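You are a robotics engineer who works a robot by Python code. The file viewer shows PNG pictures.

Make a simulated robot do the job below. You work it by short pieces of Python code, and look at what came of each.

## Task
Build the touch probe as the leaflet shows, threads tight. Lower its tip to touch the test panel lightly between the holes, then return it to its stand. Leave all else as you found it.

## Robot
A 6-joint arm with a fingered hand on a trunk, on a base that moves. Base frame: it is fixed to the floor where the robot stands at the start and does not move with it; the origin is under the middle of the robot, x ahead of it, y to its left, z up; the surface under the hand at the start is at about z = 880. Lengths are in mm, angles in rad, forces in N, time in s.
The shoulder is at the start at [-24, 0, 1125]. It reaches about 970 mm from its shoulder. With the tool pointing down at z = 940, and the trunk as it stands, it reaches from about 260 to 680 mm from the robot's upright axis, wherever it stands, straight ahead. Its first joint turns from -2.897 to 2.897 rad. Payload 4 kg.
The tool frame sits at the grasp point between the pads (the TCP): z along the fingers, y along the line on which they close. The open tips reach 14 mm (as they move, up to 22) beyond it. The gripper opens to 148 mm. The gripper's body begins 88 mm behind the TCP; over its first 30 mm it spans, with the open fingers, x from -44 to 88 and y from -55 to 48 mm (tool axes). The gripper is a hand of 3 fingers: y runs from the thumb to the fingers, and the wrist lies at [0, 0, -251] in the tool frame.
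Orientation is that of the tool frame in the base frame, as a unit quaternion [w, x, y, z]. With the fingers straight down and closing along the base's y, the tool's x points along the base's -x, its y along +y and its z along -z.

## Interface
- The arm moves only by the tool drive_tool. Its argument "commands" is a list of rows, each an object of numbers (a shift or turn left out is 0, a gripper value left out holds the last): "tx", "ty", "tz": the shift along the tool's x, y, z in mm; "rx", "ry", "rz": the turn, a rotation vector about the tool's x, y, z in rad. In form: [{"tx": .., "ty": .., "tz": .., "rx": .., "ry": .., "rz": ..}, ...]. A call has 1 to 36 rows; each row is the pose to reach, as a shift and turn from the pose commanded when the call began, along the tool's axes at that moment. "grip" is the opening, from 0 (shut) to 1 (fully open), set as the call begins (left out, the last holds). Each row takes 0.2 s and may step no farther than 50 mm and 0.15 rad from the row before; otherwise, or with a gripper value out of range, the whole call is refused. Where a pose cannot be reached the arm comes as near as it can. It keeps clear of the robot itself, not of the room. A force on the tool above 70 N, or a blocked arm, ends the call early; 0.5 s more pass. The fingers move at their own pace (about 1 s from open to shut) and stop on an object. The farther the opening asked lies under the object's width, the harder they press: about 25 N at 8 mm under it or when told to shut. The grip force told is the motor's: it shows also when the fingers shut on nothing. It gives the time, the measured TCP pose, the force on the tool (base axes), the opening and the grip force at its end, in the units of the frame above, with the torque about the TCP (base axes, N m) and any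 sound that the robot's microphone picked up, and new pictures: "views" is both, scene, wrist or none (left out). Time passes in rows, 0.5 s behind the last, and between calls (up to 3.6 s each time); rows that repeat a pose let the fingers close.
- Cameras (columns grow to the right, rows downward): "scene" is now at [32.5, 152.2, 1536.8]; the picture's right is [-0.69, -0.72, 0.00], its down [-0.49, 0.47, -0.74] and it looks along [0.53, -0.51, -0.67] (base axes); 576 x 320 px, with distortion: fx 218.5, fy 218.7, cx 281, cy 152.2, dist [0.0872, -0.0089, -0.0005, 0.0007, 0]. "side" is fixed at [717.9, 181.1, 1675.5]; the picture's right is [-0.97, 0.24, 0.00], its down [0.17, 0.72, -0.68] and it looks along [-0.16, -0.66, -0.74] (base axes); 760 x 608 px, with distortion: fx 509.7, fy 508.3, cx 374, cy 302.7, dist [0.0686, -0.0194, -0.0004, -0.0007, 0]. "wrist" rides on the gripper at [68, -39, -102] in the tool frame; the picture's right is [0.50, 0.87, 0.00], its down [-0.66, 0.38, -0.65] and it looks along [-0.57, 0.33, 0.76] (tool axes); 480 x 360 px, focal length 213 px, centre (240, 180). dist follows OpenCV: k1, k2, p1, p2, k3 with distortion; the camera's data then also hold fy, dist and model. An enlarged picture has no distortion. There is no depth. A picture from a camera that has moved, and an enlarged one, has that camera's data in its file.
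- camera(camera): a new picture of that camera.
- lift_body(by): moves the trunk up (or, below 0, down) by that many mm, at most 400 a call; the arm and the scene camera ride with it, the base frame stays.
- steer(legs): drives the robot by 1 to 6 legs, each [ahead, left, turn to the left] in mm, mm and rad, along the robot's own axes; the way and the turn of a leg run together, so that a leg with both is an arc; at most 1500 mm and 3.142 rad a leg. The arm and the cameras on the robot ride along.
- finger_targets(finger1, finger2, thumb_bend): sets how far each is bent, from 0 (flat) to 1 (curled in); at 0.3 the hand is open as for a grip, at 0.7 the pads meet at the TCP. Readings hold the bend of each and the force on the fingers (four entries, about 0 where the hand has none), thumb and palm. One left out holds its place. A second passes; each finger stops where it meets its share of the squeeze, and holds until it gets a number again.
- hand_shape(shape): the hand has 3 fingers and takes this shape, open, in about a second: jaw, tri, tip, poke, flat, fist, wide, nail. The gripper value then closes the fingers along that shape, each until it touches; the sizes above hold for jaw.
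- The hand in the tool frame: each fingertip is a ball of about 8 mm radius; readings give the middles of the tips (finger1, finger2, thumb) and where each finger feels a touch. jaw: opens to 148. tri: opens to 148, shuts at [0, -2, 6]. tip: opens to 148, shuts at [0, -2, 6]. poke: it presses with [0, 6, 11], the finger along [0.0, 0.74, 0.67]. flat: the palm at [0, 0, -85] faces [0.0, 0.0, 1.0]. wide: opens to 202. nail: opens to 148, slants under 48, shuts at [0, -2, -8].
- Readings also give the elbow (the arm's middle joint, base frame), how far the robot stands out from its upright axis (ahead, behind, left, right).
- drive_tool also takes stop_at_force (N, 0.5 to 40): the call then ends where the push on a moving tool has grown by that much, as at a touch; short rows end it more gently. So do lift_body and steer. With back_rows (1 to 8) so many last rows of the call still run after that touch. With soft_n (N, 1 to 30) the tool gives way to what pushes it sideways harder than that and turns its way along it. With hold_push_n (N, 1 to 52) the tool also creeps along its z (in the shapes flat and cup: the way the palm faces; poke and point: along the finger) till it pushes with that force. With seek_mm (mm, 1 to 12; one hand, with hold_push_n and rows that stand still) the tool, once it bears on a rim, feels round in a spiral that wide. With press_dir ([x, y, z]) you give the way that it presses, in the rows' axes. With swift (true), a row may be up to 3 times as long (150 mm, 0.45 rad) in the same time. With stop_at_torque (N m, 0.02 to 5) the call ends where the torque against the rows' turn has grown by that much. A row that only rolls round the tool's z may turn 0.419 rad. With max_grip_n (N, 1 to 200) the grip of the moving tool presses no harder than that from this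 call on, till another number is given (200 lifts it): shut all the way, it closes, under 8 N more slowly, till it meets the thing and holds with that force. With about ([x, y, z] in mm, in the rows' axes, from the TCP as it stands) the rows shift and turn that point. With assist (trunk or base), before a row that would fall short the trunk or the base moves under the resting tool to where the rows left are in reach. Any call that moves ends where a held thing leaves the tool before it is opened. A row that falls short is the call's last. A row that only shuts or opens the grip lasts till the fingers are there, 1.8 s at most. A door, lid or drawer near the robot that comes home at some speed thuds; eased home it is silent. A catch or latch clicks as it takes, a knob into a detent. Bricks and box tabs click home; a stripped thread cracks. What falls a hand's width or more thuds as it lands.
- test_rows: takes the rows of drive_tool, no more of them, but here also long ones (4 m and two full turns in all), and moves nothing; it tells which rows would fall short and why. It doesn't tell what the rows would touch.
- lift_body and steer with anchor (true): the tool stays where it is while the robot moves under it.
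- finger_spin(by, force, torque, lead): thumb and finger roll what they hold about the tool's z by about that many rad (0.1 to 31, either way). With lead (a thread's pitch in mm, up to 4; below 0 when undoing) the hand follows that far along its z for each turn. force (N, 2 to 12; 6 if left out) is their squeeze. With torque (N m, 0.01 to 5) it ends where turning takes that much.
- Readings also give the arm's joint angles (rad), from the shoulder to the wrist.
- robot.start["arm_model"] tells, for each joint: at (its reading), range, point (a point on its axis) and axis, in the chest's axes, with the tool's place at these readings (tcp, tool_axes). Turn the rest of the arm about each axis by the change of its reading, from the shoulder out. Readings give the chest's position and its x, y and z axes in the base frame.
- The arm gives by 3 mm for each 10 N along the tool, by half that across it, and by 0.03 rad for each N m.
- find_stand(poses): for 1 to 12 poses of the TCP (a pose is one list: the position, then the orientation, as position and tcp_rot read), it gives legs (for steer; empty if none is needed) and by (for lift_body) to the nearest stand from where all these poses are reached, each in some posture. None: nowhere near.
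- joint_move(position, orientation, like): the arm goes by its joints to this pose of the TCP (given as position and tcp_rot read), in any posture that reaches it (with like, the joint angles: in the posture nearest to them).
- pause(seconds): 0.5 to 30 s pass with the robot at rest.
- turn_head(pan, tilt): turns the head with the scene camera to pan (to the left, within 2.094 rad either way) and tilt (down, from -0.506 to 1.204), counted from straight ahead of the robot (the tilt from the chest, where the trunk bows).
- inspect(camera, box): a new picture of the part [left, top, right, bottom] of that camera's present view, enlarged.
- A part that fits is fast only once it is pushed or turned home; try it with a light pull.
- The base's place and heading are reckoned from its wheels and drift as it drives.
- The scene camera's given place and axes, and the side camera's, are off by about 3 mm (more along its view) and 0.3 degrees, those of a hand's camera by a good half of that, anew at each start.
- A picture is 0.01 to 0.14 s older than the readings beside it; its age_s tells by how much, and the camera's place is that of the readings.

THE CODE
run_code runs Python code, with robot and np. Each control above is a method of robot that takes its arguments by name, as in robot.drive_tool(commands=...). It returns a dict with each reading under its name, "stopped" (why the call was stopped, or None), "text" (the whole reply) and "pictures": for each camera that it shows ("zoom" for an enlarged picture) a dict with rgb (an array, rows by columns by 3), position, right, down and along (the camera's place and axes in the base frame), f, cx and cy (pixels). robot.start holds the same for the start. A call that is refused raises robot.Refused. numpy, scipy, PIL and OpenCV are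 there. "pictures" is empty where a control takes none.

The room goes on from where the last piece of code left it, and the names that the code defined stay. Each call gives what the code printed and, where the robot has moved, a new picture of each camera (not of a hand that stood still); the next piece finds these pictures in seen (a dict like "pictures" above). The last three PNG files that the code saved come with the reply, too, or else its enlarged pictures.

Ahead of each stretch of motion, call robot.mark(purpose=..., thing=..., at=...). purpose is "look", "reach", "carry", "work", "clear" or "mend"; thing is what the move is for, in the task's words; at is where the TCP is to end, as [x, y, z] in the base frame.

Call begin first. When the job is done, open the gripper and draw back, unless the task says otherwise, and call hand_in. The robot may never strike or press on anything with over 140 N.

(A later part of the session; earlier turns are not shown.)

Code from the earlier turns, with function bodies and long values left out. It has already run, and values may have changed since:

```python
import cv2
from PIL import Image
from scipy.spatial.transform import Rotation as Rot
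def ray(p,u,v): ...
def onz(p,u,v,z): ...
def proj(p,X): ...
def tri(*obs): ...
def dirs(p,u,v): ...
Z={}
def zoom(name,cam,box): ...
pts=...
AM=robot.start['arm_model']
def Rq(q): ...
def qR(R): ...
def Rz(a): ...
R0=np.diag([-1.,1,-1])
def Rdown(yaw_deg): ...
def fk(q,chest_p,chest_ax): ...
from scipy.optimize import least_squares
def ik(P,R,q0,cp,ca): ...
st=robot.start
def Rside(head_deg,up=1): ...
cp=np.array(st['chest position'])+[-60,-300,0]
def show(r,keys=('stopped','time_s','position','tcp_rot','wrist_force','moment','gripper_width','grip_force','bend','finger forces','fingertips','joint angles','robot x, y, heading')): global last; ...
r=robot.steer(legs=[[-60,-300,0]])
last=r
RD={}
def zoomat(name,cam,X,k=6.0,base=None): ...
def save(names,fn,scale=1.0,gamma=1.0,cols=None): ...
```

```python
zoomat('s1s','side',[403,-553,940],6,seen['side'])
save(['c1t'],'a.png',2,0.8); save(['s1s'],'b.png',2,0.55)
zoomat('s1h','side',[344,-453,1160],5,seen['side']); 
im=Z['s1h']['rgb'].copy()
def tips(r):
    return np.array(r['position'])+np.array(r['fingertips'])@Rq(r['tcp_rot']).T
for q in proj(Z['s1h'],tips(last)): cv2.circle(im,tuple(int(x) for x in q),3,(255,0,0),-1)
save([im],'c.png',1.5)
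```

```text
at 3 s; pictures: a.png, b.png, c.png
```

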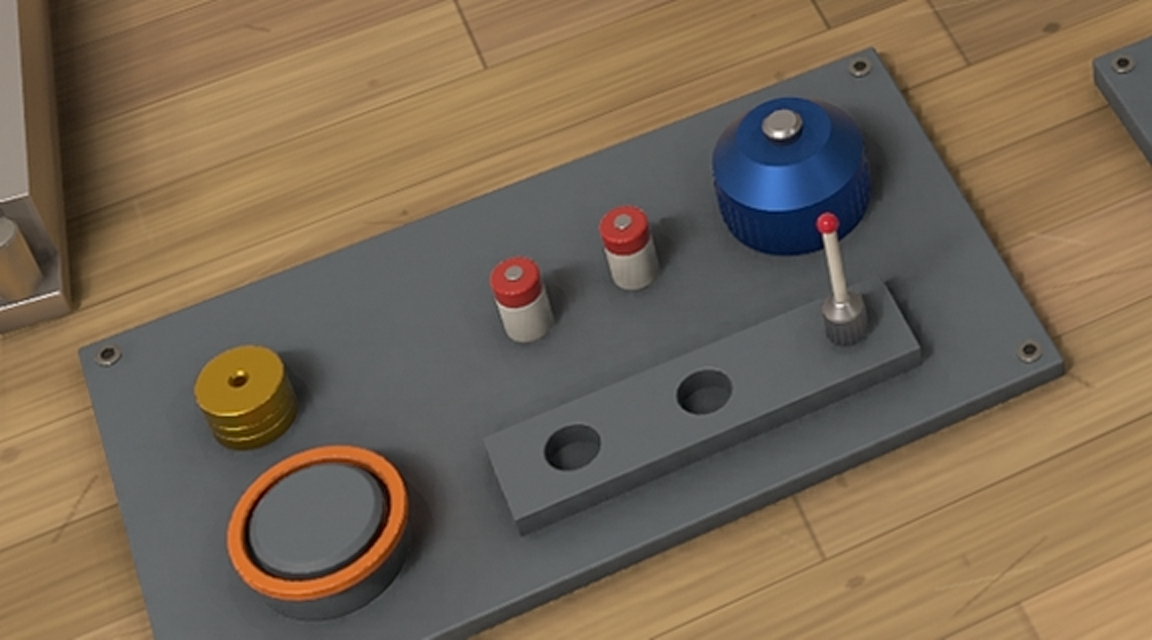

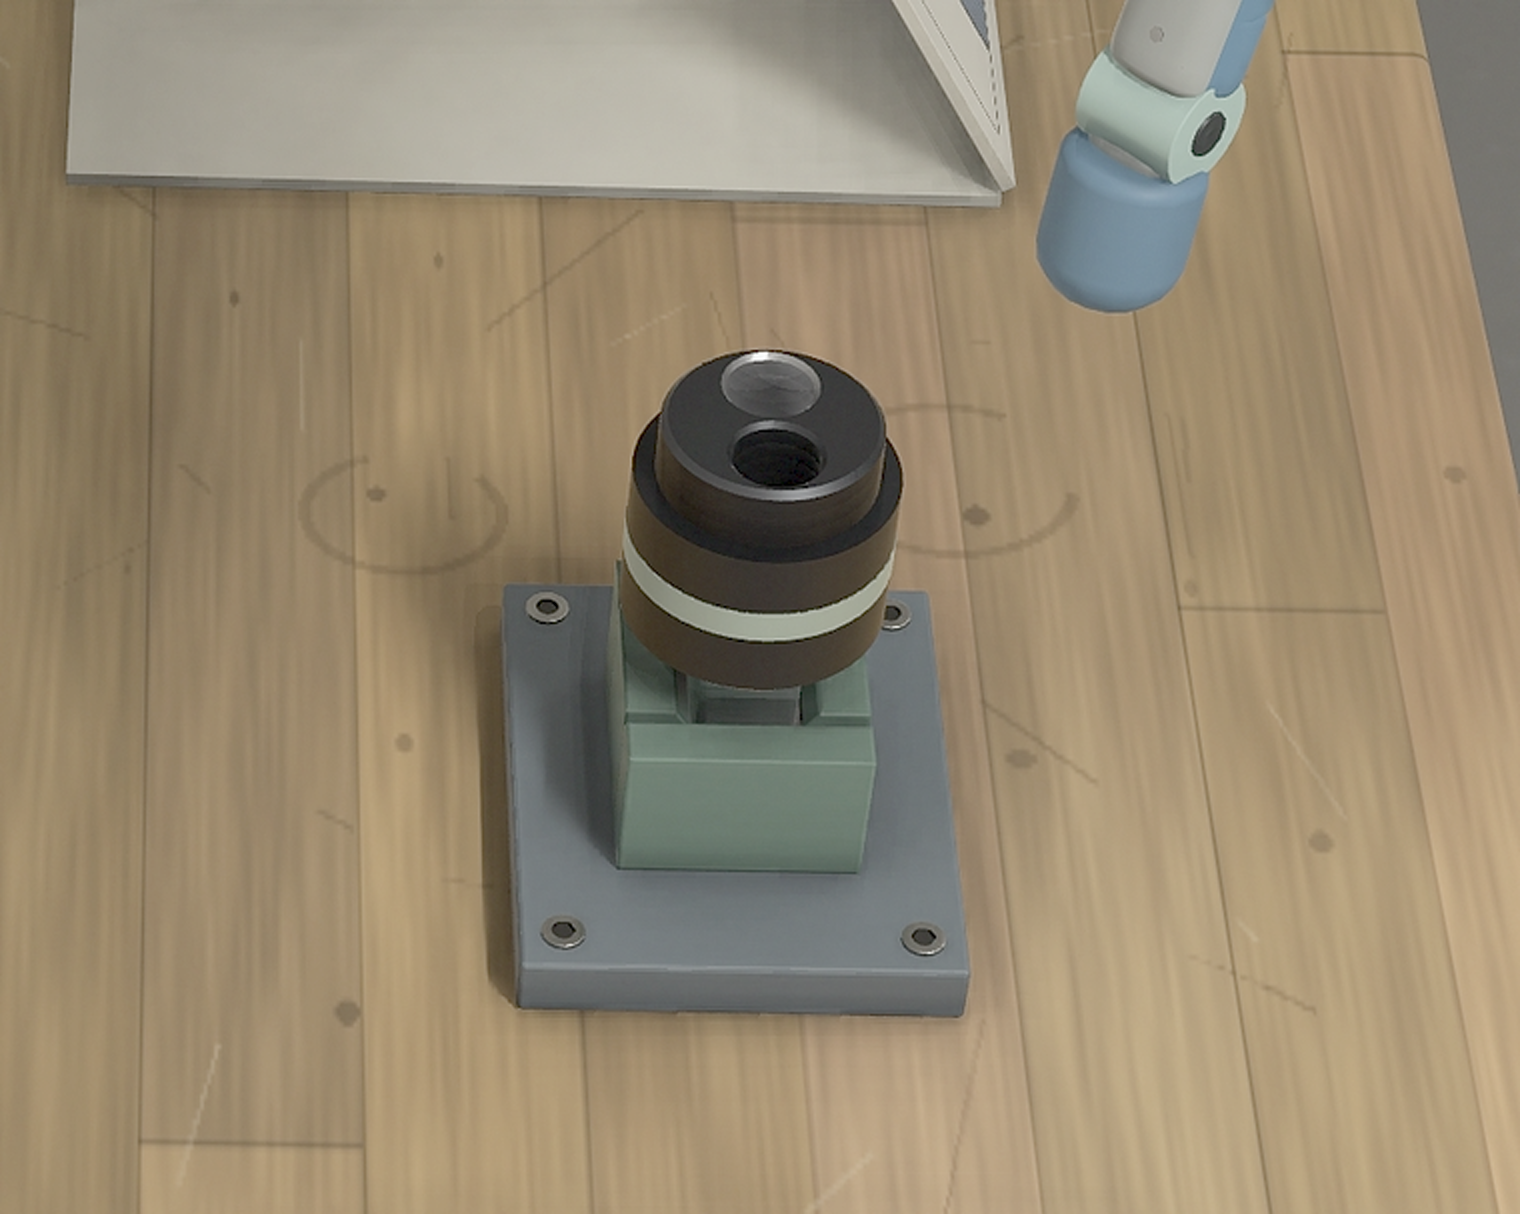

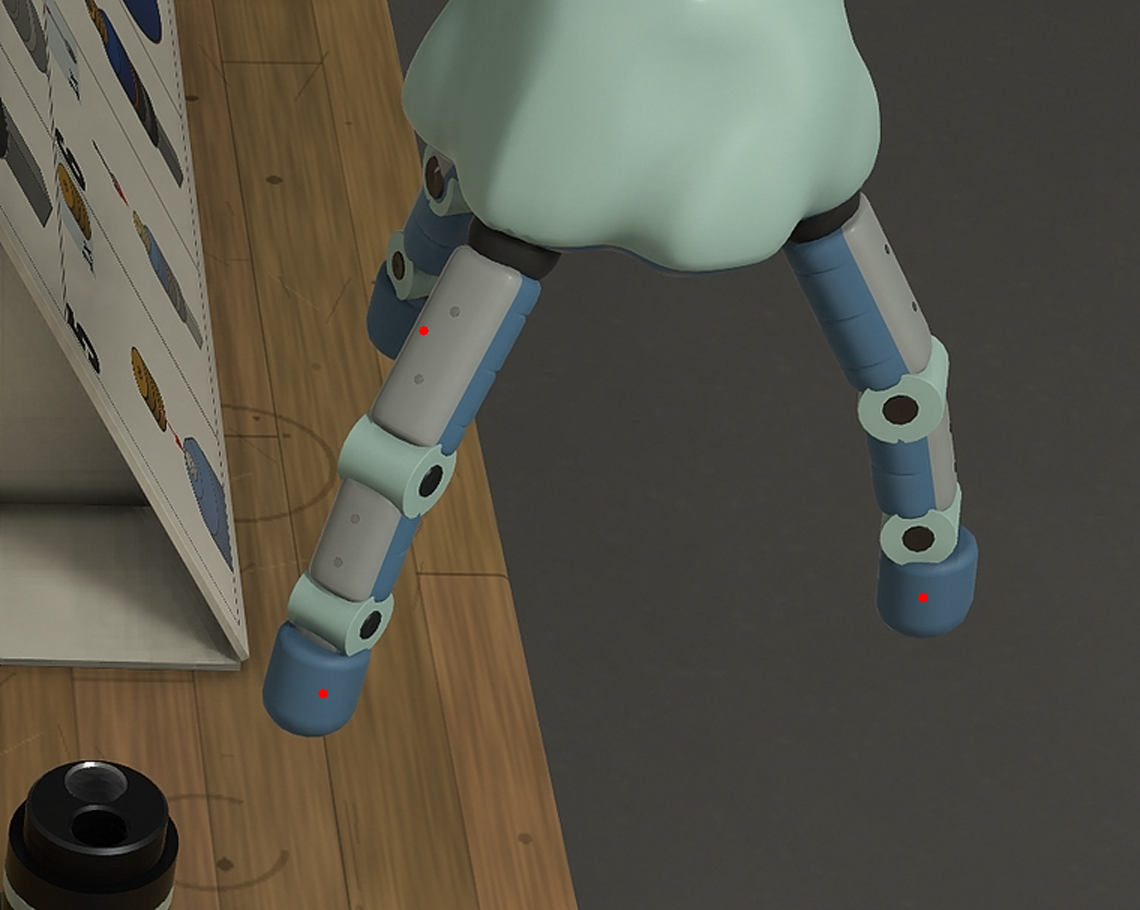

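```python
CAM={'s0':'side','s1':'side','s1s':'side','c0':'scene','c1s':'scene','c1t':'scene','w0a':'wrist','w0b':'wrist','w1s':'wrist','w1t':'wrist'}
GRP={'c0':'c0','w0a':'w0','w0b':'w0','c1s':'c1','c1t':'c1','w1s':'w1','w1t':'w1'}
OLD={'c0','w0a','w0b'}
OBS=[]
def add(pic,scale=1.0,sig=0.7,**kw):
    for k,(u,v) in kw.items(): OBS.append((pic,k,u/scale,v/scale,sig))
for k,o in pts.items():
    for p,u,v in o:
        n=[a for a in Z if Z[a] is p][0]
        if k!='ring': OBS.append((n,k,u,v,0.8))
add('w1s',2,st2=(925,264),st1=(686,568),st3=(193,154),wF=(286,317),wN=(429,432))
add('c1s',2,scr3=(187,382),st1=(449,380),st2=(539,509),st4=(765,412),cap=(108,439),ruby=(154,539),wF=(631,200))
add('c1t',2,scr2=(107,355),gold=(238,379),b1=(514,273),b2=(622,222),cap=(781,123),ruby=(827,223),scr3=(860,66),scr4=(1029,350),h1=(573,446),h2=(704,391),st1=(1122,64))
add('s1s',2,st3=(547,607),st4=(890,613),st1=(563,931),st2=(923,938),wF=(770,384),wN=(775,455))
add('w1t',2,scr3=(86,259),cap=(260,312),b2=(398,388),b1=(478,442),ruby=(438,235),h2=(530,243),h1=(610,320),gold=(609,562),scr1=(860,449),scr2=(569,629))
def adj(p,d):
    A=np.stack([p['right'],p['down'],p['along']],1).astype(float)
    U,_,Vt=np.linalg.svd(A); A=U@Vt
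    q=dict(p); q['position']=np.array(p['position'])+A@d[:3]
    A=A@Rot.from_rotvec(d[3:]*1e-3).as_matrix()
    q['right'],q['down'],q['along']=A.T
    return q
def drift(p,d):
    R=Rz(d[2]*1e-3); c=np.array([-60,-300,0.]); q=dict(p)
    q['position']=R@(np.array(p['position'])-c)+c+[d[0],d[1],0]
    for k in('right','down','along'): q[k]=R@p[k]
    return q
def pj(p,X):
    c=np.array(X)-p['position']; z=c@p['along']
    return np.stack([p['cx']+p['f']*(c@p['right'])/z,p['cy']+p['f']*(c@p['down'])/z],-1)
CAL={}; L={}; EXTRA=[]
def cam(n,C=None):
    C=C or CAL; p=adj(Z[n],C[CAM[n]])
    if GRP.get(n) in C: p=adj(p,C[GRP[n]])
    if n in OLD or CAM[n]=='side': p=drift(p,C['drift'])
    return p
def BA(verbose=True):
    global CAL
    names=sorted({o[1] for o in OBS}); grps=sorted({GRP[o[0]] for o in OBS if o[0] in GRP})
    blocks=[('side',6),('scene',6),('wrist',6),('drift',3)]+[(g,6) for g in grps]
    sig={'side':[3,3,5,5,5,5],'scene':[3,3,5,5,5,5],'wrist':[1.7,1.7,2.5,3,3,3],'drift':[6,6,10]}
    for g in grps: sig[g]=[.25,.25,.25,1,1,1]
    for n in names:
        if n not in L: L[n]=tri(*[(Z[o[0]],o[2],o[3]) for o in OBS if o[1]==n])[0]
    x0=np.concatenate([CAL.get(b,np.zeros(k)) for b,k in blocks]+[L[n] for n in names])
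    def un(x):
        C={};i=0
        for b,k in blocks: C[b]=x[i:i+k]; i+=k
        return C,{n:x[i+3*j:i+3*j+3] for j,n in enumerate(names)}
    def f(x):
        C,LL=un(x); cs={n:cam(n,C) for n in {o[0] for o in OBS}}
        r=[(pj(cs[o[0]],LL[o[1]])-o[2:4])/o[4] for o in OBS]
        r+=[C[b]/sig[b] for b,k in blocks]
        r+=[np.atleast_1d(e(C,LL)) for e in EXTRA]
        return np.concatenate(r)
    s=least_squares(f,x0); CAL,LL=un(s.x); L.update(LL)
    cov=np.linalg.inv(s.jac.T@s.jac); sd=np.sqrt(np.diag(cov)); Cs,Ls=un(sd)
    res=s.fun[:2*len(OBS)].reshape(-1,2)
    if verbose:
        print('rms',np.sqrt((res**2).mean()),[(o[:2],r.round(1)) for o,r in zip(OBS,res) if np.abs(r).max()>2])
        for b,k in blocks: print(b,CAL[b],Cs[b] if b in('wrist',) else '')
        for n in names: print(n,L[n],Ls[n])
BA()
```

```text
rms 0.38137271941285966 []
side [ 0.26 -0.39 -0.8   0.18  1.39  0.54] 
scene [-0.24  0.11  1.37  0.6  -3.14  5.02] 
wrist [ 0.03 -0.03  0.01 -0.8   2.81  1.29] [1.51 1.55 1.96 2.31 2.21 2.19]
drift [ 0.1   2.34 -1.84] 
c0 [ 0.04 -0.01  0.04 -0.03  0.4   0.05] 
c1 [-0.05  0.02 -0.04  0.06 -0.53  0.15] 
w0 [ 0.06 -0.03  0.09 -0.16  0.47  0.36] 
w1 [-0.05  0.03 -0.09  0.07 -0.16 -0.22] 
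b1 [ 490.5  -327.24  913.54] [2.25 1.9  2.98]
b2 [ 484.65 -361.69  913.58] [2.24 1.84 3.  ]
cap [ 474.19 -415.58  924.5 ] [2.21 1.78 2.98]
gold [ 518.74 -250.48  906.23] [2.35 2.1  2.99]
h1 [ 436.86 -309.65  897.31] [2.14 1.91 3.05]
h2 [ 426.46 -348.13  897.28] [2.11 1.83 3.07]
ruby [ 414.42 -391.35  948.24] [2.03 1.73 2.83]
scr1 [ 440.33 -194.21  889.35] [2.19 2.23 3.04]
scr2 [ 569.69 -229.57  889.25] [2.53 2.21 3.1 ]
scr3 [ 505.08 -464.93  889.67] [2.36 1.83 3.24]
scr4 [ 375.81 -429.68  889.5 ] [2.06 1.77 3.23]
st1 [ 441.72 -526.22  893.53] [2.2  1.84 3.27]
st2 [ 380.06 -509.35  893.62] [2.06 1.78 3.27]
st3 [ 419.55 -607.21  893.66] [2.2  2.04 3.44]
st4 [ 357.92 -590.09  894.05] [2.1  2.04 3.42]
wF [ 397.45 -566.99  977.98] [2.04 1.84 2.91]
wN [ 402.28 -549.68  977.47] [2.04 1.8  2.89]
at 3 s; pictures: none, as the robot has not moved
```

```python
def wid(n,px,X,scale=1):
    p=cam(n); return px/scale*((np.array(X)-p['position'])@p['along'])/p['f']
def zon(n,u,v,xy,scale=1):
    # height at which the ray passes the vertical line through xy
    o,d=ray(cam(n),u/scale,v/scale); t=((np.array(xy[:2])-o[:2])@d[:2])/(d[:2]@d[:2]); return (o+t*d)[2]
def circ(c,r,n=90):
    t=np.linspace(0,2*np.pi,n); return np.stack([c[0]+r*np.cos(t),c[1]+r*np.sin(t),np.full(n,c[2])],1)
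def over(n,curves,scale=2,gamma=0.7,crop=None,p=None):
    im=(255*(Z[n]['rgb']/255.)**gamma).astype(np.uint8); im=cv2.resize(im,None,fx=scale,fy=scale,interpolation=cv2.INTER_CUBIC)
    p=p or cam(n)
    for c in curves:
        q=pj(p,np.atleast_2d(c))*scale-0.5
        for a in q: cv2.circle(im,(int(round(a[0]*8)),int(round(a[1]*8))),8 if len(q)>1 else 20,(0,255,0),-1,cv2.LINE_AA,3)
    if crop is not None:
        c=pj(p,crop[0])*scale; h=crop[1]; x0=int(max(c[0]-h,0)); y0=int(max(c[1]-h,0)); im=im[y0:y0+2*h,x0:x0+2*h]
    return im
print('bat',wid('s0',35,L['b1']),wid('c1t',50,L['b1'],2),'gold',wid('s0',64,L['gold']),'ring',wid('s0',121,[460,-244,904]),'cap',wid('s0',108,L['cap']-[0,0,15]),'stud',wid('s0',27,L['cap']),'hub',wid('s0',28,L['ruby']-[0,0,40]))
C0=(L['wF']+L['wN'])/2
print('neck',wid('s1s',226,C0,2),'body',wid('s1s',270,C0-[0,0,12],2),'well',wid('s1s',99,C0,2),wid('s1s',86,C0,2))
ring=tri((cam('s0'),464.5,437),(cam('c1t'),319/2,521/2),(cam('w1t'),728/2,461/2),(cam('w0a'),231,139)); print(ring)
cs=[circ(C0,17.5,50),circ(C0-[0,0,13],21,50),circ(C0-[0,0,41],21,50),circ(L['wF'],7.5,24),circ(L['wN'],7.5,24)]
save([over('s1s',cs,3,0.55,(C0-[0,0,25],330)),over('w1s',cs,2,0.55,(C0-[0,0,10],330))],'a.png')
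def at(n,z): return np.array([L[n][0],L[n][1],z])
cs=[circ(at('b1',912.5),5.3,16),circ(at('b1',888),5.3,16),circ(at('cap',888),17,40),circ(at('cap',908),17,40),circ(at('cap',920),9,30),circ(at('gold',906),9,24),circ(at('gold',888),9,24),circ(ring[0],17.5,40),circ(at('ruby',897),4.3,16),circ(at('ruby',908),4.3,16)]
save([over('c1t',cs,2.5,0.8)],'b.png')
```

```text
bat 14.76204479913718 14.94991462970361 gold 25.562219744350287 ring 48.706595636018804 cap 48.65124386175609 stud 12.02785833143724 hub 12.546521935216449
neck 38.963315008812515 body 46.940576493373776 well 17.068000822444418 14.826748189194142
(array([ 459.83, -243.36,  904.7 ]), [0.51, 0.22, 0.37, 0.72])
at 3 s; pictures: a.png, b.png
```

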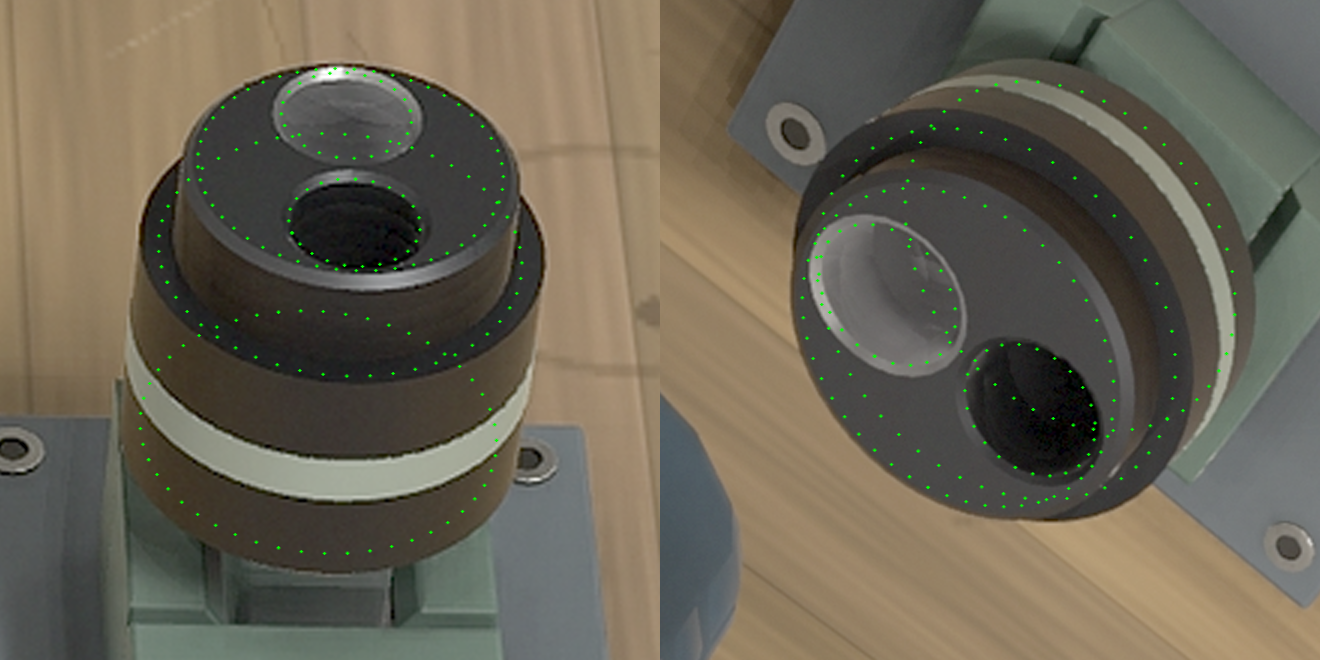

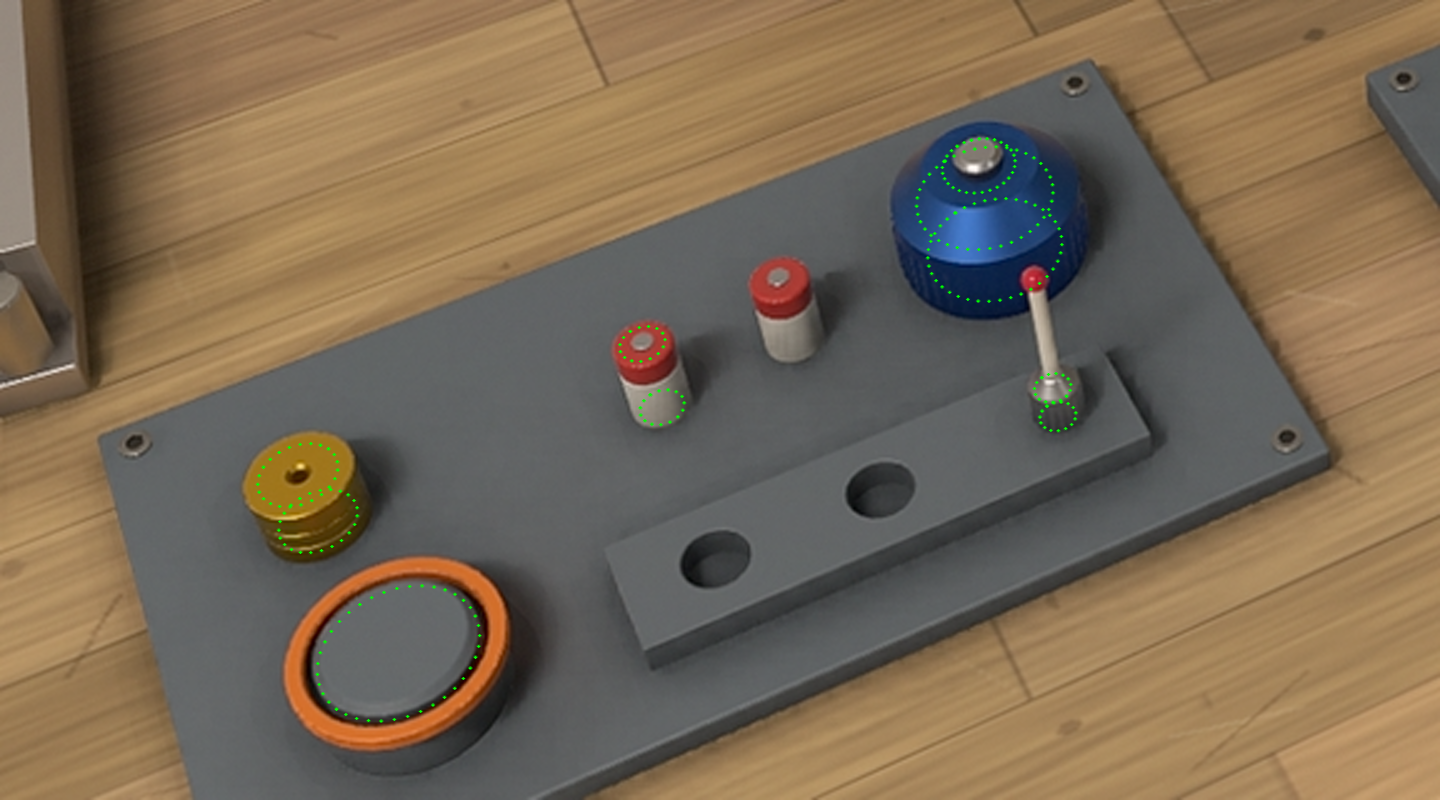

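```python
from scipy.spatial.transform import Slerp
from scipy.special import comb
def pose(r=None):
    r=r or last; return np.array(r['position'],float),Rq(r['tcp_rot'])
def torows(Ps,Rs,P0=None,Rc=None):
    if P0 is None: P0,Rc=pose()
    rows=[]
    for P,R in zip(Ps,Rs):
        t=Rc.T@(np.array(P)-P0); w=Rot.from_matrix(Rc.T@R).as_rotvec()
        rows.append(dict(tx=float(t[0]),ty=float(t[1]),tz=float(t[2]),rx=float(w[0]),ry=float(w[1]),rz=float(w[2])))
    return rows
def path(ctrl,R1,vmax=36,wmax=0.13,nmin=3,rspan=(0,1),start=None):
    # Bezier from the present pose through control points, eased at both ends
    P0,Rc=start or pose(); C=np.array([P0]+[np.array(c,float) for c in ctrl]); m=len(C)-1
    t=np.linspace(0,1,400); B=sum(comb(m,i)*(t**i*(1-t)**(m-i))[:,None]*C[i] for i in range(m+1))
    s=np.r_[0,np.cumsum(np.linalg.norm(np.diff(B,axis=0),axis=1))]+t*1e-9
    w=Rot.from_matrix(Rc.T@R1).as_rotvec()
    def ease(x,a=0.3):
        v=1/(1-a); return np.where(x<a,v*x*x/(2*a),np.where(x>1-a,1-v*(1-x)**2/(2*a),v*(x-a/2)))
    for n in range(nmin,200):
        e=ease(np.arange(n+1)/n); k=np.clip((e-rspan[0])/(rspan[1]-rspan[0]),0,1)
        if np.diff(e).max()*s[-1]<=vmax and np.diff(k).max()*np.linalg.norm(w)<=wmax: break
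    Ps=np.stack([np.interp(e*s[-1],s,B[:,i]) for i in range(3)],1)[1:]
    return Ps,[Rc@Rot.from_rotvec(w*x).as_matrix() for x in k[1:]]
def go(ctrl,R1,vmax=36,wmax=0.13,nmin=3,rspan=(0,1),hold=0,**kw):
    Ps,Rs=path(ctrl,R1,vmax,wmax,nmin,rspan); rows=torows(Ps,Rs); rows+=[rows[-1]]*hold
    r=robot.drive_tool(commands=rows,**kw); show(r); return r
tgt=np.array([490.5,-327.2,950])
robot.mark(purpose='reach',thing='first battery cell',at=[490.5,-327.2,914])
r=go([[470,-345,1090],tgt+[0,0,70],tgt],Rdown(40),grip=0.22)
```

```text
stopped None; time_s 6.2; position [491.5, -328.1, 949.3]; tcp_rot [0.001, -0.342, 0.94, 0.004]; wrist_force [0.9, -0.1, -0.8]; moment [0.03, 0.01, -0.03]; gripper_width 32.2; grip_force 0.0; bend [0.61, 0.61, 0.61]; finger forces [0.0, 0.0, 0.0, 0.0, 0.0, 0.1]; fingertips [[20.8, 12.3, 6.3], [-20.8, 12.5, 6.0], [-0.6, -24.4, 6.4]]; joint angles [0.052, 0.597, 0.0, 1.492, 0.014, 0.92, -2.332]; robot x, y, heading [-59.9, -299.6, -0.007];
at 6 s; pictures: scene, wrist, side
```

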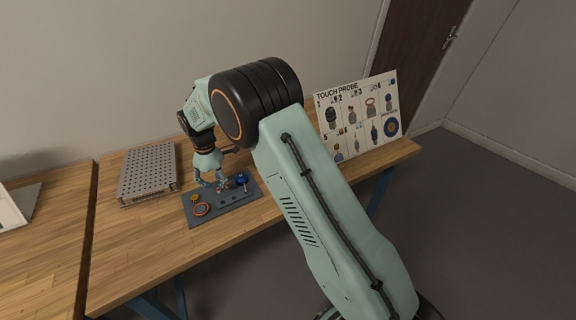

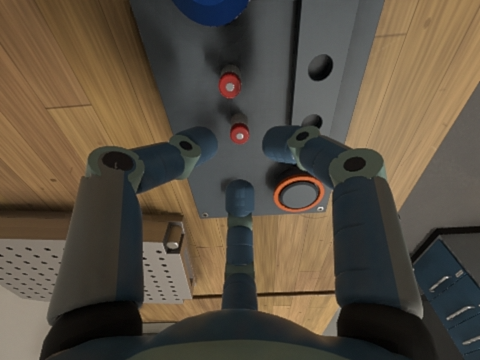

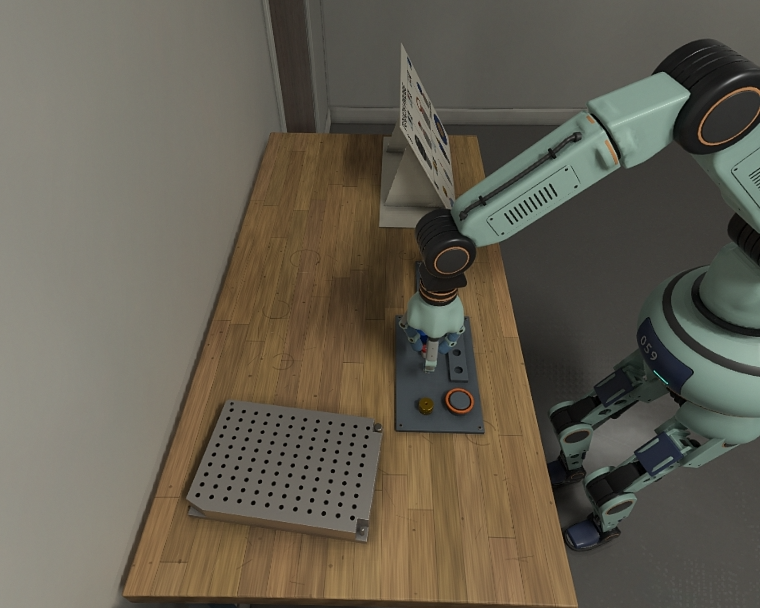

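```python
zoom('lf1','scene',[312,70,408,124]); zoom('lf2','scene',[316,108,412,162])
save([np.concatenate([Z['lf1']['rgb'],Z['lf2']['rgb']],0)],'a.png',2)
zoom('w2a','wrist',[170,55,340,182.5]); zoom('w2b','wrist',[180,115,340,235]); RD['w2a']=RD['w2b']=dict(last)
for n in('w2a','w2b'): CAM[n]='wrist'; GRP[n]='w2'
save([over('w2a',[L[k] for k in('b1','b2','h2','h1')],2),over('w2b',[L[k] for k in('b1','scr1','scr2')]+[ring[0]],2)],'b.png')
zoomat('c2','scene',[490,-327,930],6,seen['scene']); CAM['c2']='scene'; GRP['c2']='c2'
save([over('c2',list(tips(last))+[L['scr2'],L['scr4'],L['b1']],2)],'c.png')
```

```text
at 6 s; pictures: a.png, b.png, c.png
```

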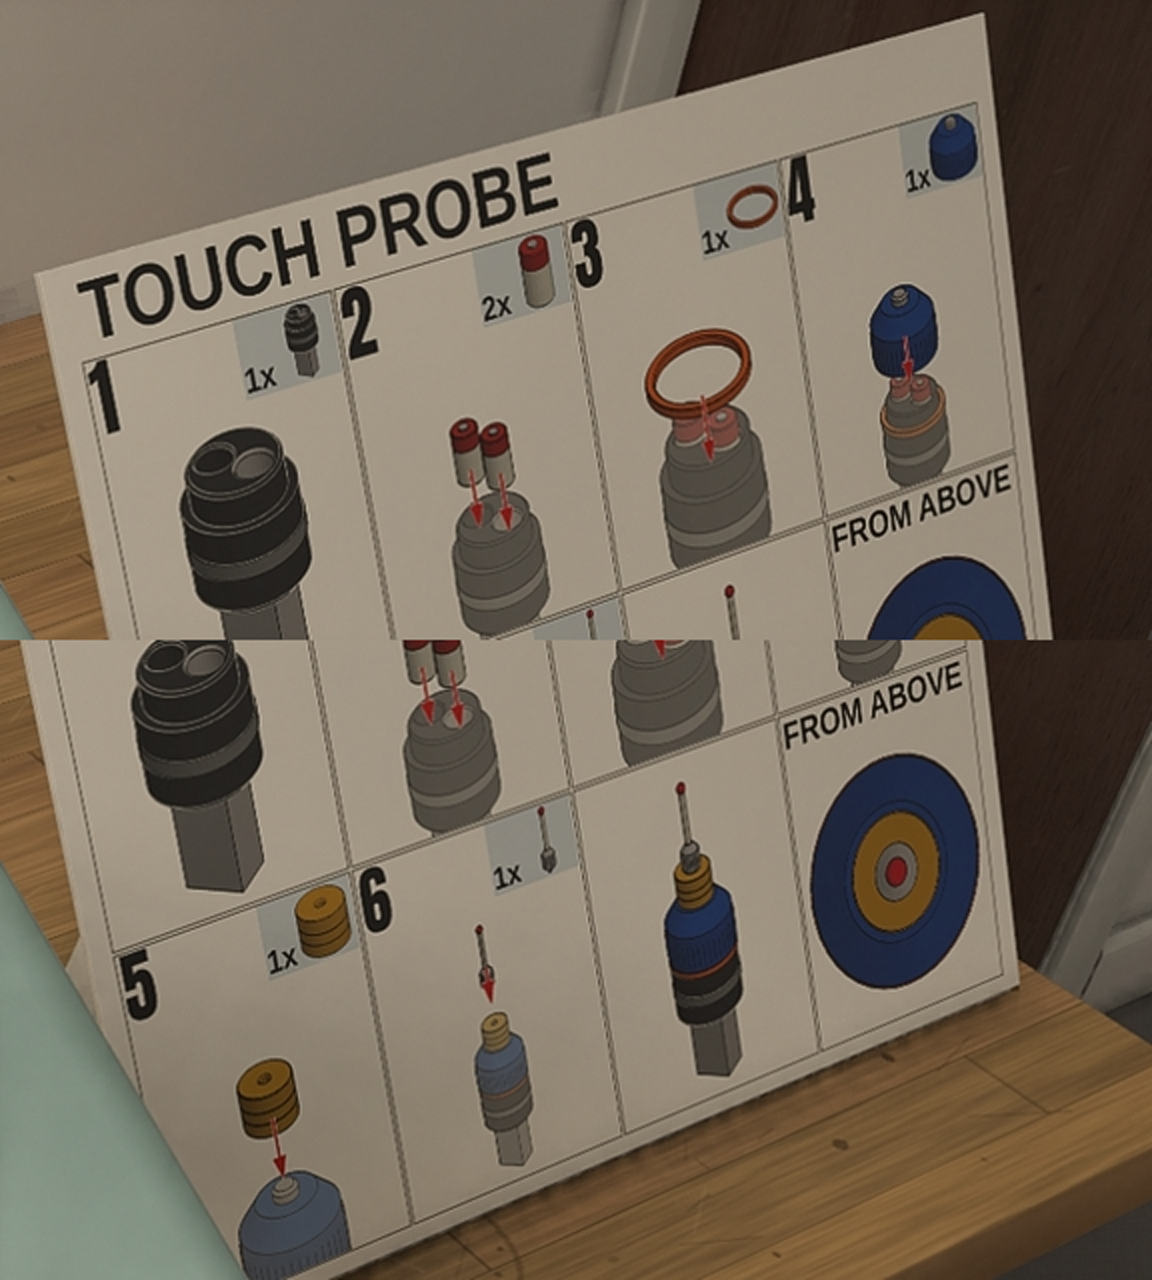

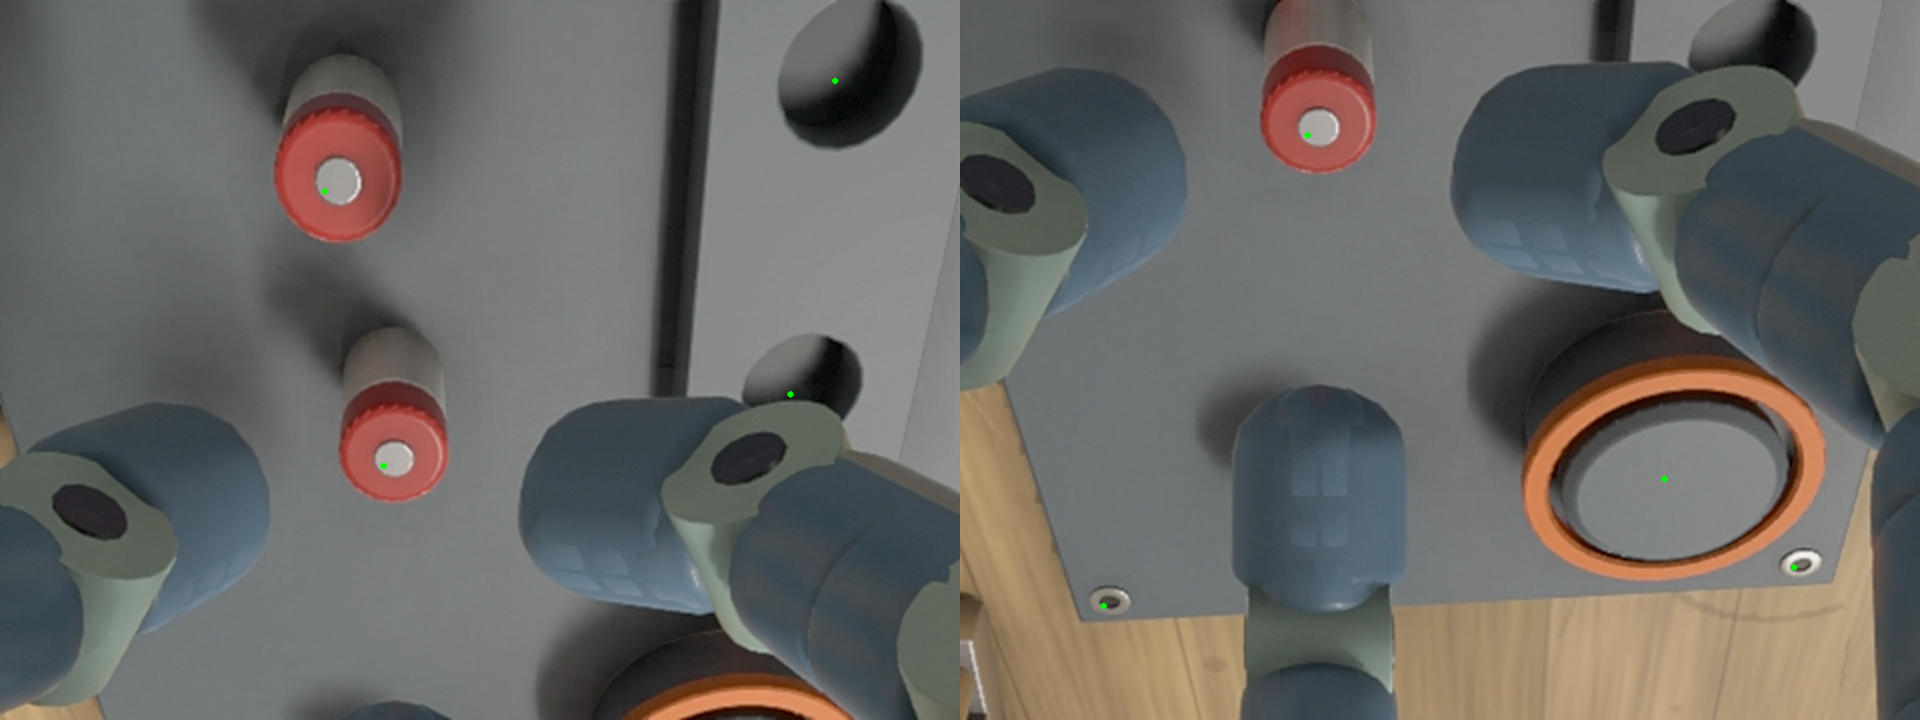

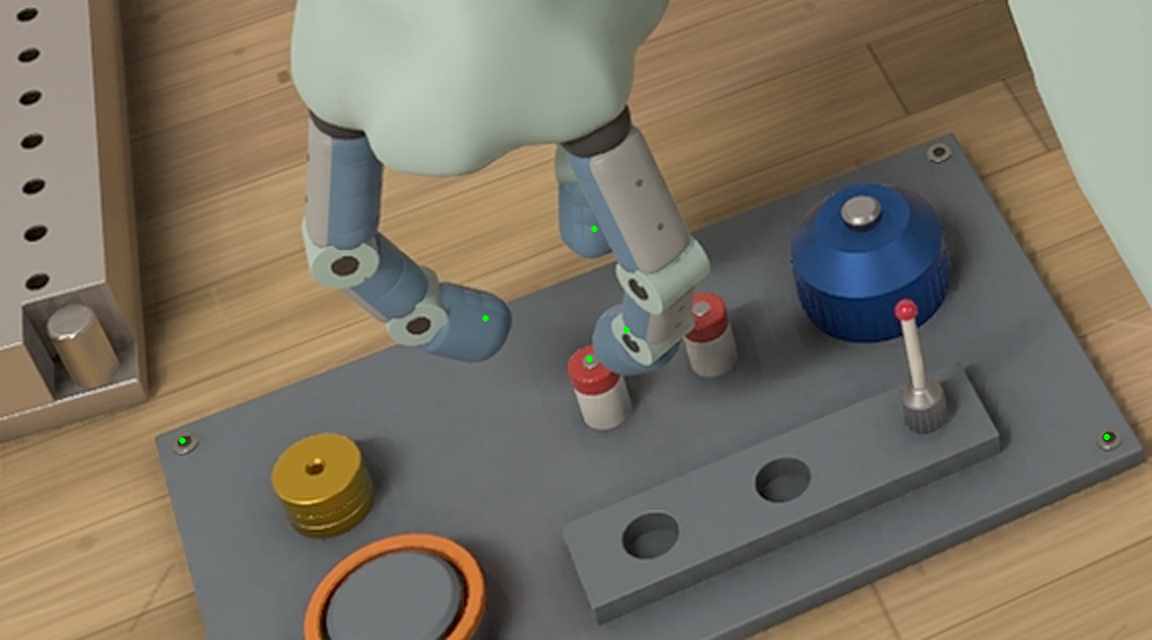

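```python
add('w2a',2,b2=(339,181),b1=(394,459),h2=(850,72))
add('w2b',2,b1=(359,127),scr2=(150,601),scr1=(840,562))
add('c2',2,scr2=(184,443),gold=(315,467),scr3=(938,152),cap=(860,210),ruby=(906,309),scr4=(1108,439),h1=(650,535),h2=(783,480),b2=(701,308))
def toolobs(n,Xt,u,v,su=1.,sv=1.):
    P,R=pose(RD[n]); X=P+R@np.array(Xt,float)
    def e(C,LL):
        p=adj(Z[n],C[CAM[n]])
        if CAM[n]=='side': p=drift(p,C['drift'])
        return (pj(p,X)-[u,v])/[su,sv]
    EXTRA.append(e); return e
e=toolobs('w2b',last['fingertips'][1],359/2,440/2,2.0,1e3)
print(e(CAL,L))
BA(); print(e(CAL,L))
```

```text
[-4.43  0.  ]
rms 0.3900226536560656 []
side [-0.52 -0.96 -0.34  1.48  1.53  0.63] 
scene [ 0.73 -0.2   1.5   1.59 -2.31  4.47] 
wrist [-1.93 -0.81 -1.02 -0.3   3.11  1.08] [0.51 1.3  1.57 1.8  1.96 2.1 ]
drift [-0.1   2.76 -2.16] 
c0 [ 0.05  0.    0.05 -0.24  0.41 -0.06] 
c1 [-0.01  0.02 -0.05 -0.01 -0.25  0.04] 
c2 [-0.03 -0.02  0.    0.31 -0.25  0.2 ] 
w0 [ 0.06 -0.03  0.09 -0.19  0.46  0.43] 
w1 [-0.02 -0.01 -0.08  0.28 -0.22 -0.09] 
w2 [-0.04  0.02 -0.02 -0.12  0.2  -0.23] 
b1 [ 490.28 -329.46  913.37] [0.63 0.93 1.98]
b2 [ 484.28 -363.97  913.46] [0.66 0.92 2.02]
cap [ 473.88 -417.85  924.44] [0.77 0.94 2.02]
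gold [ 518.56 -252.63  905.96] [0.66 0.98 2.02]
h1 [ 436.55 -311.82  897.17] [0.65 0.89 2.  ]
h2 [ 426.03 -350.34  897.19] [0.66 0.87 1.98]
ruby [ 414.09 -393.63  948.23] [0.73 0.85 1.94]
scr1 [ 440.14 -196.3   888.83] [0.62 0.94 1.99]
scr2 [ 569.55 -231.69  888.84] [0.69 1.05 2.05]
scr3 [ 504.79 -467.26  889.73] [0.87 1.02 2.14]
scr4 [ 375.36 -431.85  889.51] [0.81 0.92 2.08]
st1 [ 441.33 -528.59  893.68] [0.92 0.99 2.13]
st2 [ 379.63 -511.7   893.77] [0.89 0.92 2.1 ]
st3 [ 419.13 -609.52  894.01] [1.07 1.09 2.26]
st4 [ 357.42 -592.46  894.34] [1.07 1.14 2.25]
wF [ 397.05 -569.28  978.3 ] [0.99 0.95 2.04]
wN [ 401.88 -551.98  977.77] [0.96 0.93 2.02]
[-0.33  0.01]
at 6 s; pictures: none, as the robot has not moved
```

```python
EXTRA.append(lambda C,LL: np.array([LL[k][2]-LL['scr1'][2] for k in('scr2','scr3','scr4')]+[LL[k][2]-LL['st1'][2] for k in('st2','st3','st4')]+[LL['wF'][2]-LL['wN'][2],LL['b1'][2]-LL['b2'][2]])/0.15)
BA(False); print(CAL['wrist'],{k:L[k] for k in('b1','b2','wF','wN','scr1','st1')})
tgt=L['b1']+[0,0,0.2]
r=go([tgt+[0,0,15],tgt],Rdown(40),vmax=14)
zoom('w3','wrist',[200,140,280,200]); RD['w3']=dict(last); CAM['w3']='wrist'; GRP['w3']='w3'
P,R=pose(); save([over('w3',[L['b1']]+[np.array([P+R@[0,0,z] for z in range(-6,28,2)])],2)],'a.png')
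```

```text
[-2.08 -0.98 -0.71 -0.87  3.71  1.59] {'b1': array([ 490.43, -329.25,  913.05]), 'b2': array([ 484.44, -363.76,  913.05]), 'wF': array([ 397.4 , -569.38,  977.16]), 'wN': array([ 402.13, -551.91,  977.1 ]), 'scr1': array([ 440.26, -196.13,  888.78]), 'st1': array([ 441.6 , -528.43,  892.9 ])}
stopped None; time_s 7.4; position [489.6, -329.6, 915.0]; tcp_rot [-0.002, -0.343, 0.939, -0.004]; wrist_force [-0.2, -0.5, -0.2]; moment [0.01, 0.01, -0.02]; gripper_width 32.3; grip_force 0.1; bend [0.61, 0.61, 0.61]; finger forces [0.0, 0.1, 0.0, 0.1, 0.0, 0.0]; fingertips [[20.8, 12.3, 6.3], [-20.8, 12.5, 6.0], [-0.6, -24.4, 6.4]]; joint angles [0.049, 0.648, 0.0, 1.513, -0.003, 0.848, -2.318]; robot x, y, heading [-59.9, -299.6, -0.007];
at 7 s; pictures: scene, wrist, side, a.png
```

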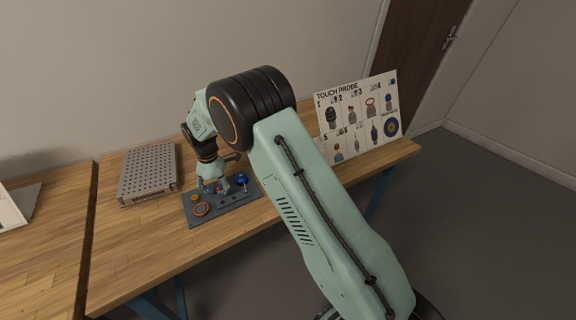

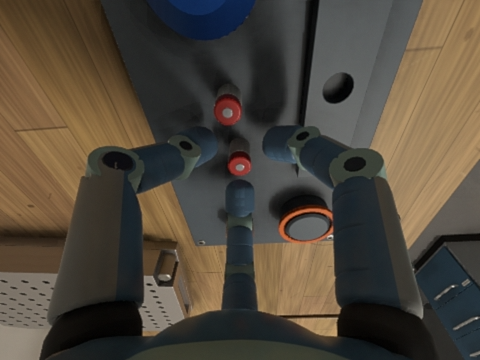

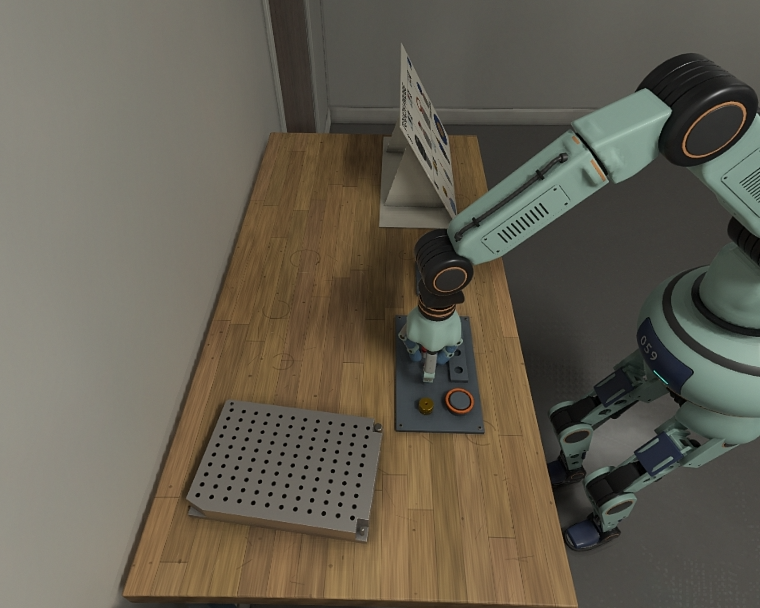

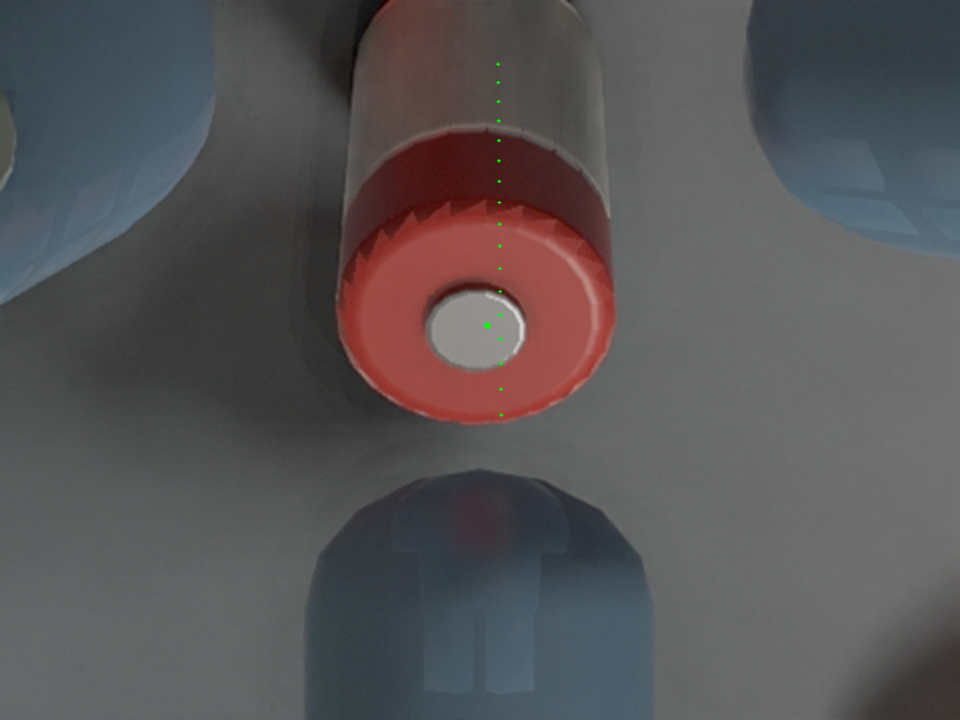

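```python
RD['w0a']=dict(robot.start)
for n in('w0a','w1s','w2a','w3'):
    P,R=pose(RD[n]); p=Z[n]
    t=R.T@(p['position']-P)
    print(n,t,t@[.5,.866,0],np.round(1000*R.T@p['right']),np.round(1000*R.T@p['along']),p['f'],p['cx'],p['cy'])
print(last['text'])
```

```text
w0a [  66.8   -40.2  -102.13] -1.4152668979331207 [500. 866.  -0.] [-565.  326.  758.] 765.9 492.0 540.0
w1s [  66.85  -37.47 -102.5 ] 0.9783029475882236 [501. 866.   2.] [-566.  326.  757.] 1063.7 689.0 698.0
w2a [  68.51  -36.73 -102.37] 2.4456905270038187 [500. 866.   2.] [-565.  324.  758.] 600.7 197.6 352.9
w3 [  67.97  -37.8  -101.83] 1.25215553687751 [497. 868.   4.] [-570.  323.  755.] 1276.5 240.0 240.0
time_s: 7.4
position: [489.6, -329.6, 915.0]
tcp_rot: [-0.002, -0.343, 0.939, -0.004]
wrist_force: [-0.2, -0.5, -0.2]
moment: [0.01, 0.01, -0.02]
gripper_width: 32.3
grip_force: 0.1
shape: jaw
bend: [0.61, 0.61, 0.61]
finger forces: [0.0, 0.1, 0.0, 0.1, 0.0, 0.0]
fingertips: [[20.8, 12.3, 6.3], [-20.8, 12.5, 6.0], [-0.6, -24.4, 6.4]]
joint angles: [0.049, 0.648, 0.0, 1.513, -0.003, 0.848, -2.318]
elbow: [208.0, -312.0, 1365.3]
joints allow a turn about the tool's z of: [5.236, -0.698]
trunk travel left (down, up): [-275.0, 42.0]
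robot x, y, heading: [-59.9, -299.6, -0.007]
stands out: [601.0, 278.0, 361.0, 260.0]
chest position: [-113.2, -297.9, 1128.7]
chest axes: [[0.9912, -0.0029, -0.1323], [0.0029, 1.0, 0.0], [0.1323, -0.0004, 0.9912]]
head pan, tilt: [-0.766, 0.738]
at 7 s; pictures: none, as the robot has not moved
```

```python
def camR(p):
    A=np.stack([p['right'],p['down'],p['along']],1).astype(float); U,_,Vt=np.linalg.svd(A); return U@Vt
Ms=[];ts=[]
for n in('w0a','w1s','w2a','w3'):
    P,R=pose(RD[n]); Ms.append(R.T@camR(Z[n])); ts.append(R.T@(Z[n]['position']-P))
Mm=Rot.from_matrix(np.array(Ms)).mean().as_matrix(); tm=np.mean(ts,0); print(Mm.T*1000,tm)
def tilt(R): return 1000*R[:2,2]
def yawof(R): return np.degrees(np.arctan2(-R[1,0],-R[0,0]))
for n in('w0a','w1s','w2a','w3'):
    r=RD[n]; P,R=pose(r); Rc=camR(Z[n])@Mm.T; Pc=Z[n]['position']-Rc@tm
    Pf,Rf,_=fk(r['joint angles'],np.array(r['chest position']),r['chest axes'])
    print(n,'read',P,tilt(R),round(yawof(R),2),'| cam',Pc,tilt(Rc),round(yawof(Rc),2),'| fk',Pf,tilt(Rf),round(yawof(Rf),2))
r=robot.camera(camera='wrist'); print(r['text'], r['pictures']['wrist']['position'], seen['wrist']['position'])
```

```text
[[ 499.41  866.36    1.99]
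 [-655.35  379.28 -653.19]
 [-566.66  324.91  757.19]] [  67.53  -38.05 -102.21]
w0a read [ 404.  -154.6 1144.6] [2. 0.] -0.0 | cam [ 404.5  -156.54 1144.45] [0.06 1.53] 0.05 | fk [ 404.87 -155.29 1143.93] [-0.38 -0.24] -0.01
w1s read [ 343.9 -453.5 1143.6] [0. 0.] -0.23 | cam [ 344.54 -452.77 1143.92] [0.11 0.58] -0.15 | fk [ 344.15 -454.3  1144.56] [-0.68 -0.62] -0.18
w2a read [ 491.5 -328.1  949.3] [-0.86  8.2 ] 39.98 | cam [ 489.84 -327.91  949.31] [-1.14  6.18] 40.02 | fk [ 491.66 -327.77  948.81] [0.43 4.11] 40.01
w3 read [ 489.6 -329.6  915. ] [-1.01 -8.89] 40.13 | cam [ 489.61 -329.6   914.82] [ 2.03 -7.3 ] 39.98 | fk [ 490.46 -329.51  913.27] [-0.42 -8.76] 39.98
taken [ 462.1 -401.4 1017.5] [ 462.1 -401.4 1017.5]
at 7 s; pictures: none, as the robot has not moved
```

```python
r=robot.drive_tool(commands=[{}],grip=0.0,max_grip_n=20); show(r); print(r['text'])
zoom('w4','wrist',[200,135,280,195]); RD['w4']=dict(last); CAM['w4']='wrist'; GRP['w4']='w4'
save(['w4'],'a.png',2,0.7)
```

```text
stopped None; time_s 8.9; position [489.4, -329.6, 915.1]; tcp_rot [-0.001, -0.343, 0.939, -0.004]; wrist_force [0.6, 0.2, 1.2]; moment [0.02, 0.0, -0.02]; gripper_width 9.8; grip_force 20.3; bend [0.68, 0.68, 0.67]; finger forces [19.3, 18.5, 0.0, 0.0, 19.2, 0.0]; fingertips [[10.6, 5.5, 6.0], [-10.0, 5.8, 6.1], [-0.5, -12.9, 4.4]]; joint angles [0.049, 0.646, 0.0, 1.513, -0.003, 0.846, -2.318]; robot x, y, heading [-59.9, -299.6, -0.007]; 
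time_s: 8.9
position: [489.4, -329.6, 915.1]
tcp_rot: [-0.001, -0.343, 0.939, -0.004]
wrist_force: [0.6, 0.2, 1.2]
mean force: [0.04, 0.03, 0.1]
moment: [0.02, 0.0, -0.02]
gripper_width: 9.8
grip_force: 20.3
shape: jaw
bend: [0.68, 0.68, 0.67]
finger forces: [19.3, 18.5, 0.0, 0.0, 19.2, 0.0]
fingertips: [[10.6, 5.5, 6.0], [-10.0, 5.8, 6.1], [-0.5, -12.9, 4.4]]
touch: [[5.4, 2.7, 5.6], [-5.7, 3.0, 5.8], [0.7, -8.1, 5.0]]
joint angles: [0.049, 0.646, 0.0, 1.513, -0.003, 0.846, -2.318]
elbow: [208.0, -312.0, 1365.3]
joints allow a turn about the tool's z of: [5.236, -0.698]
trunk travel left (down, up): [-275.0, 42.0]
robot x, y, heading: [-59.9, -299.6, -0.007]
stands out: [601.0, 278.0, 361.0, 260.0]
chest position: [-113.3, -297.9, 1128.7]
chest axes: [[0.9912, -0.0029, -0.1322], [0.0029, 1.0, 0.0], [0.1322, -0.0004, 0.9912]]
head pan, tilt: [-0.766, 0.738]
at 9 s; pictures: scene, wrist, side, a.png
```

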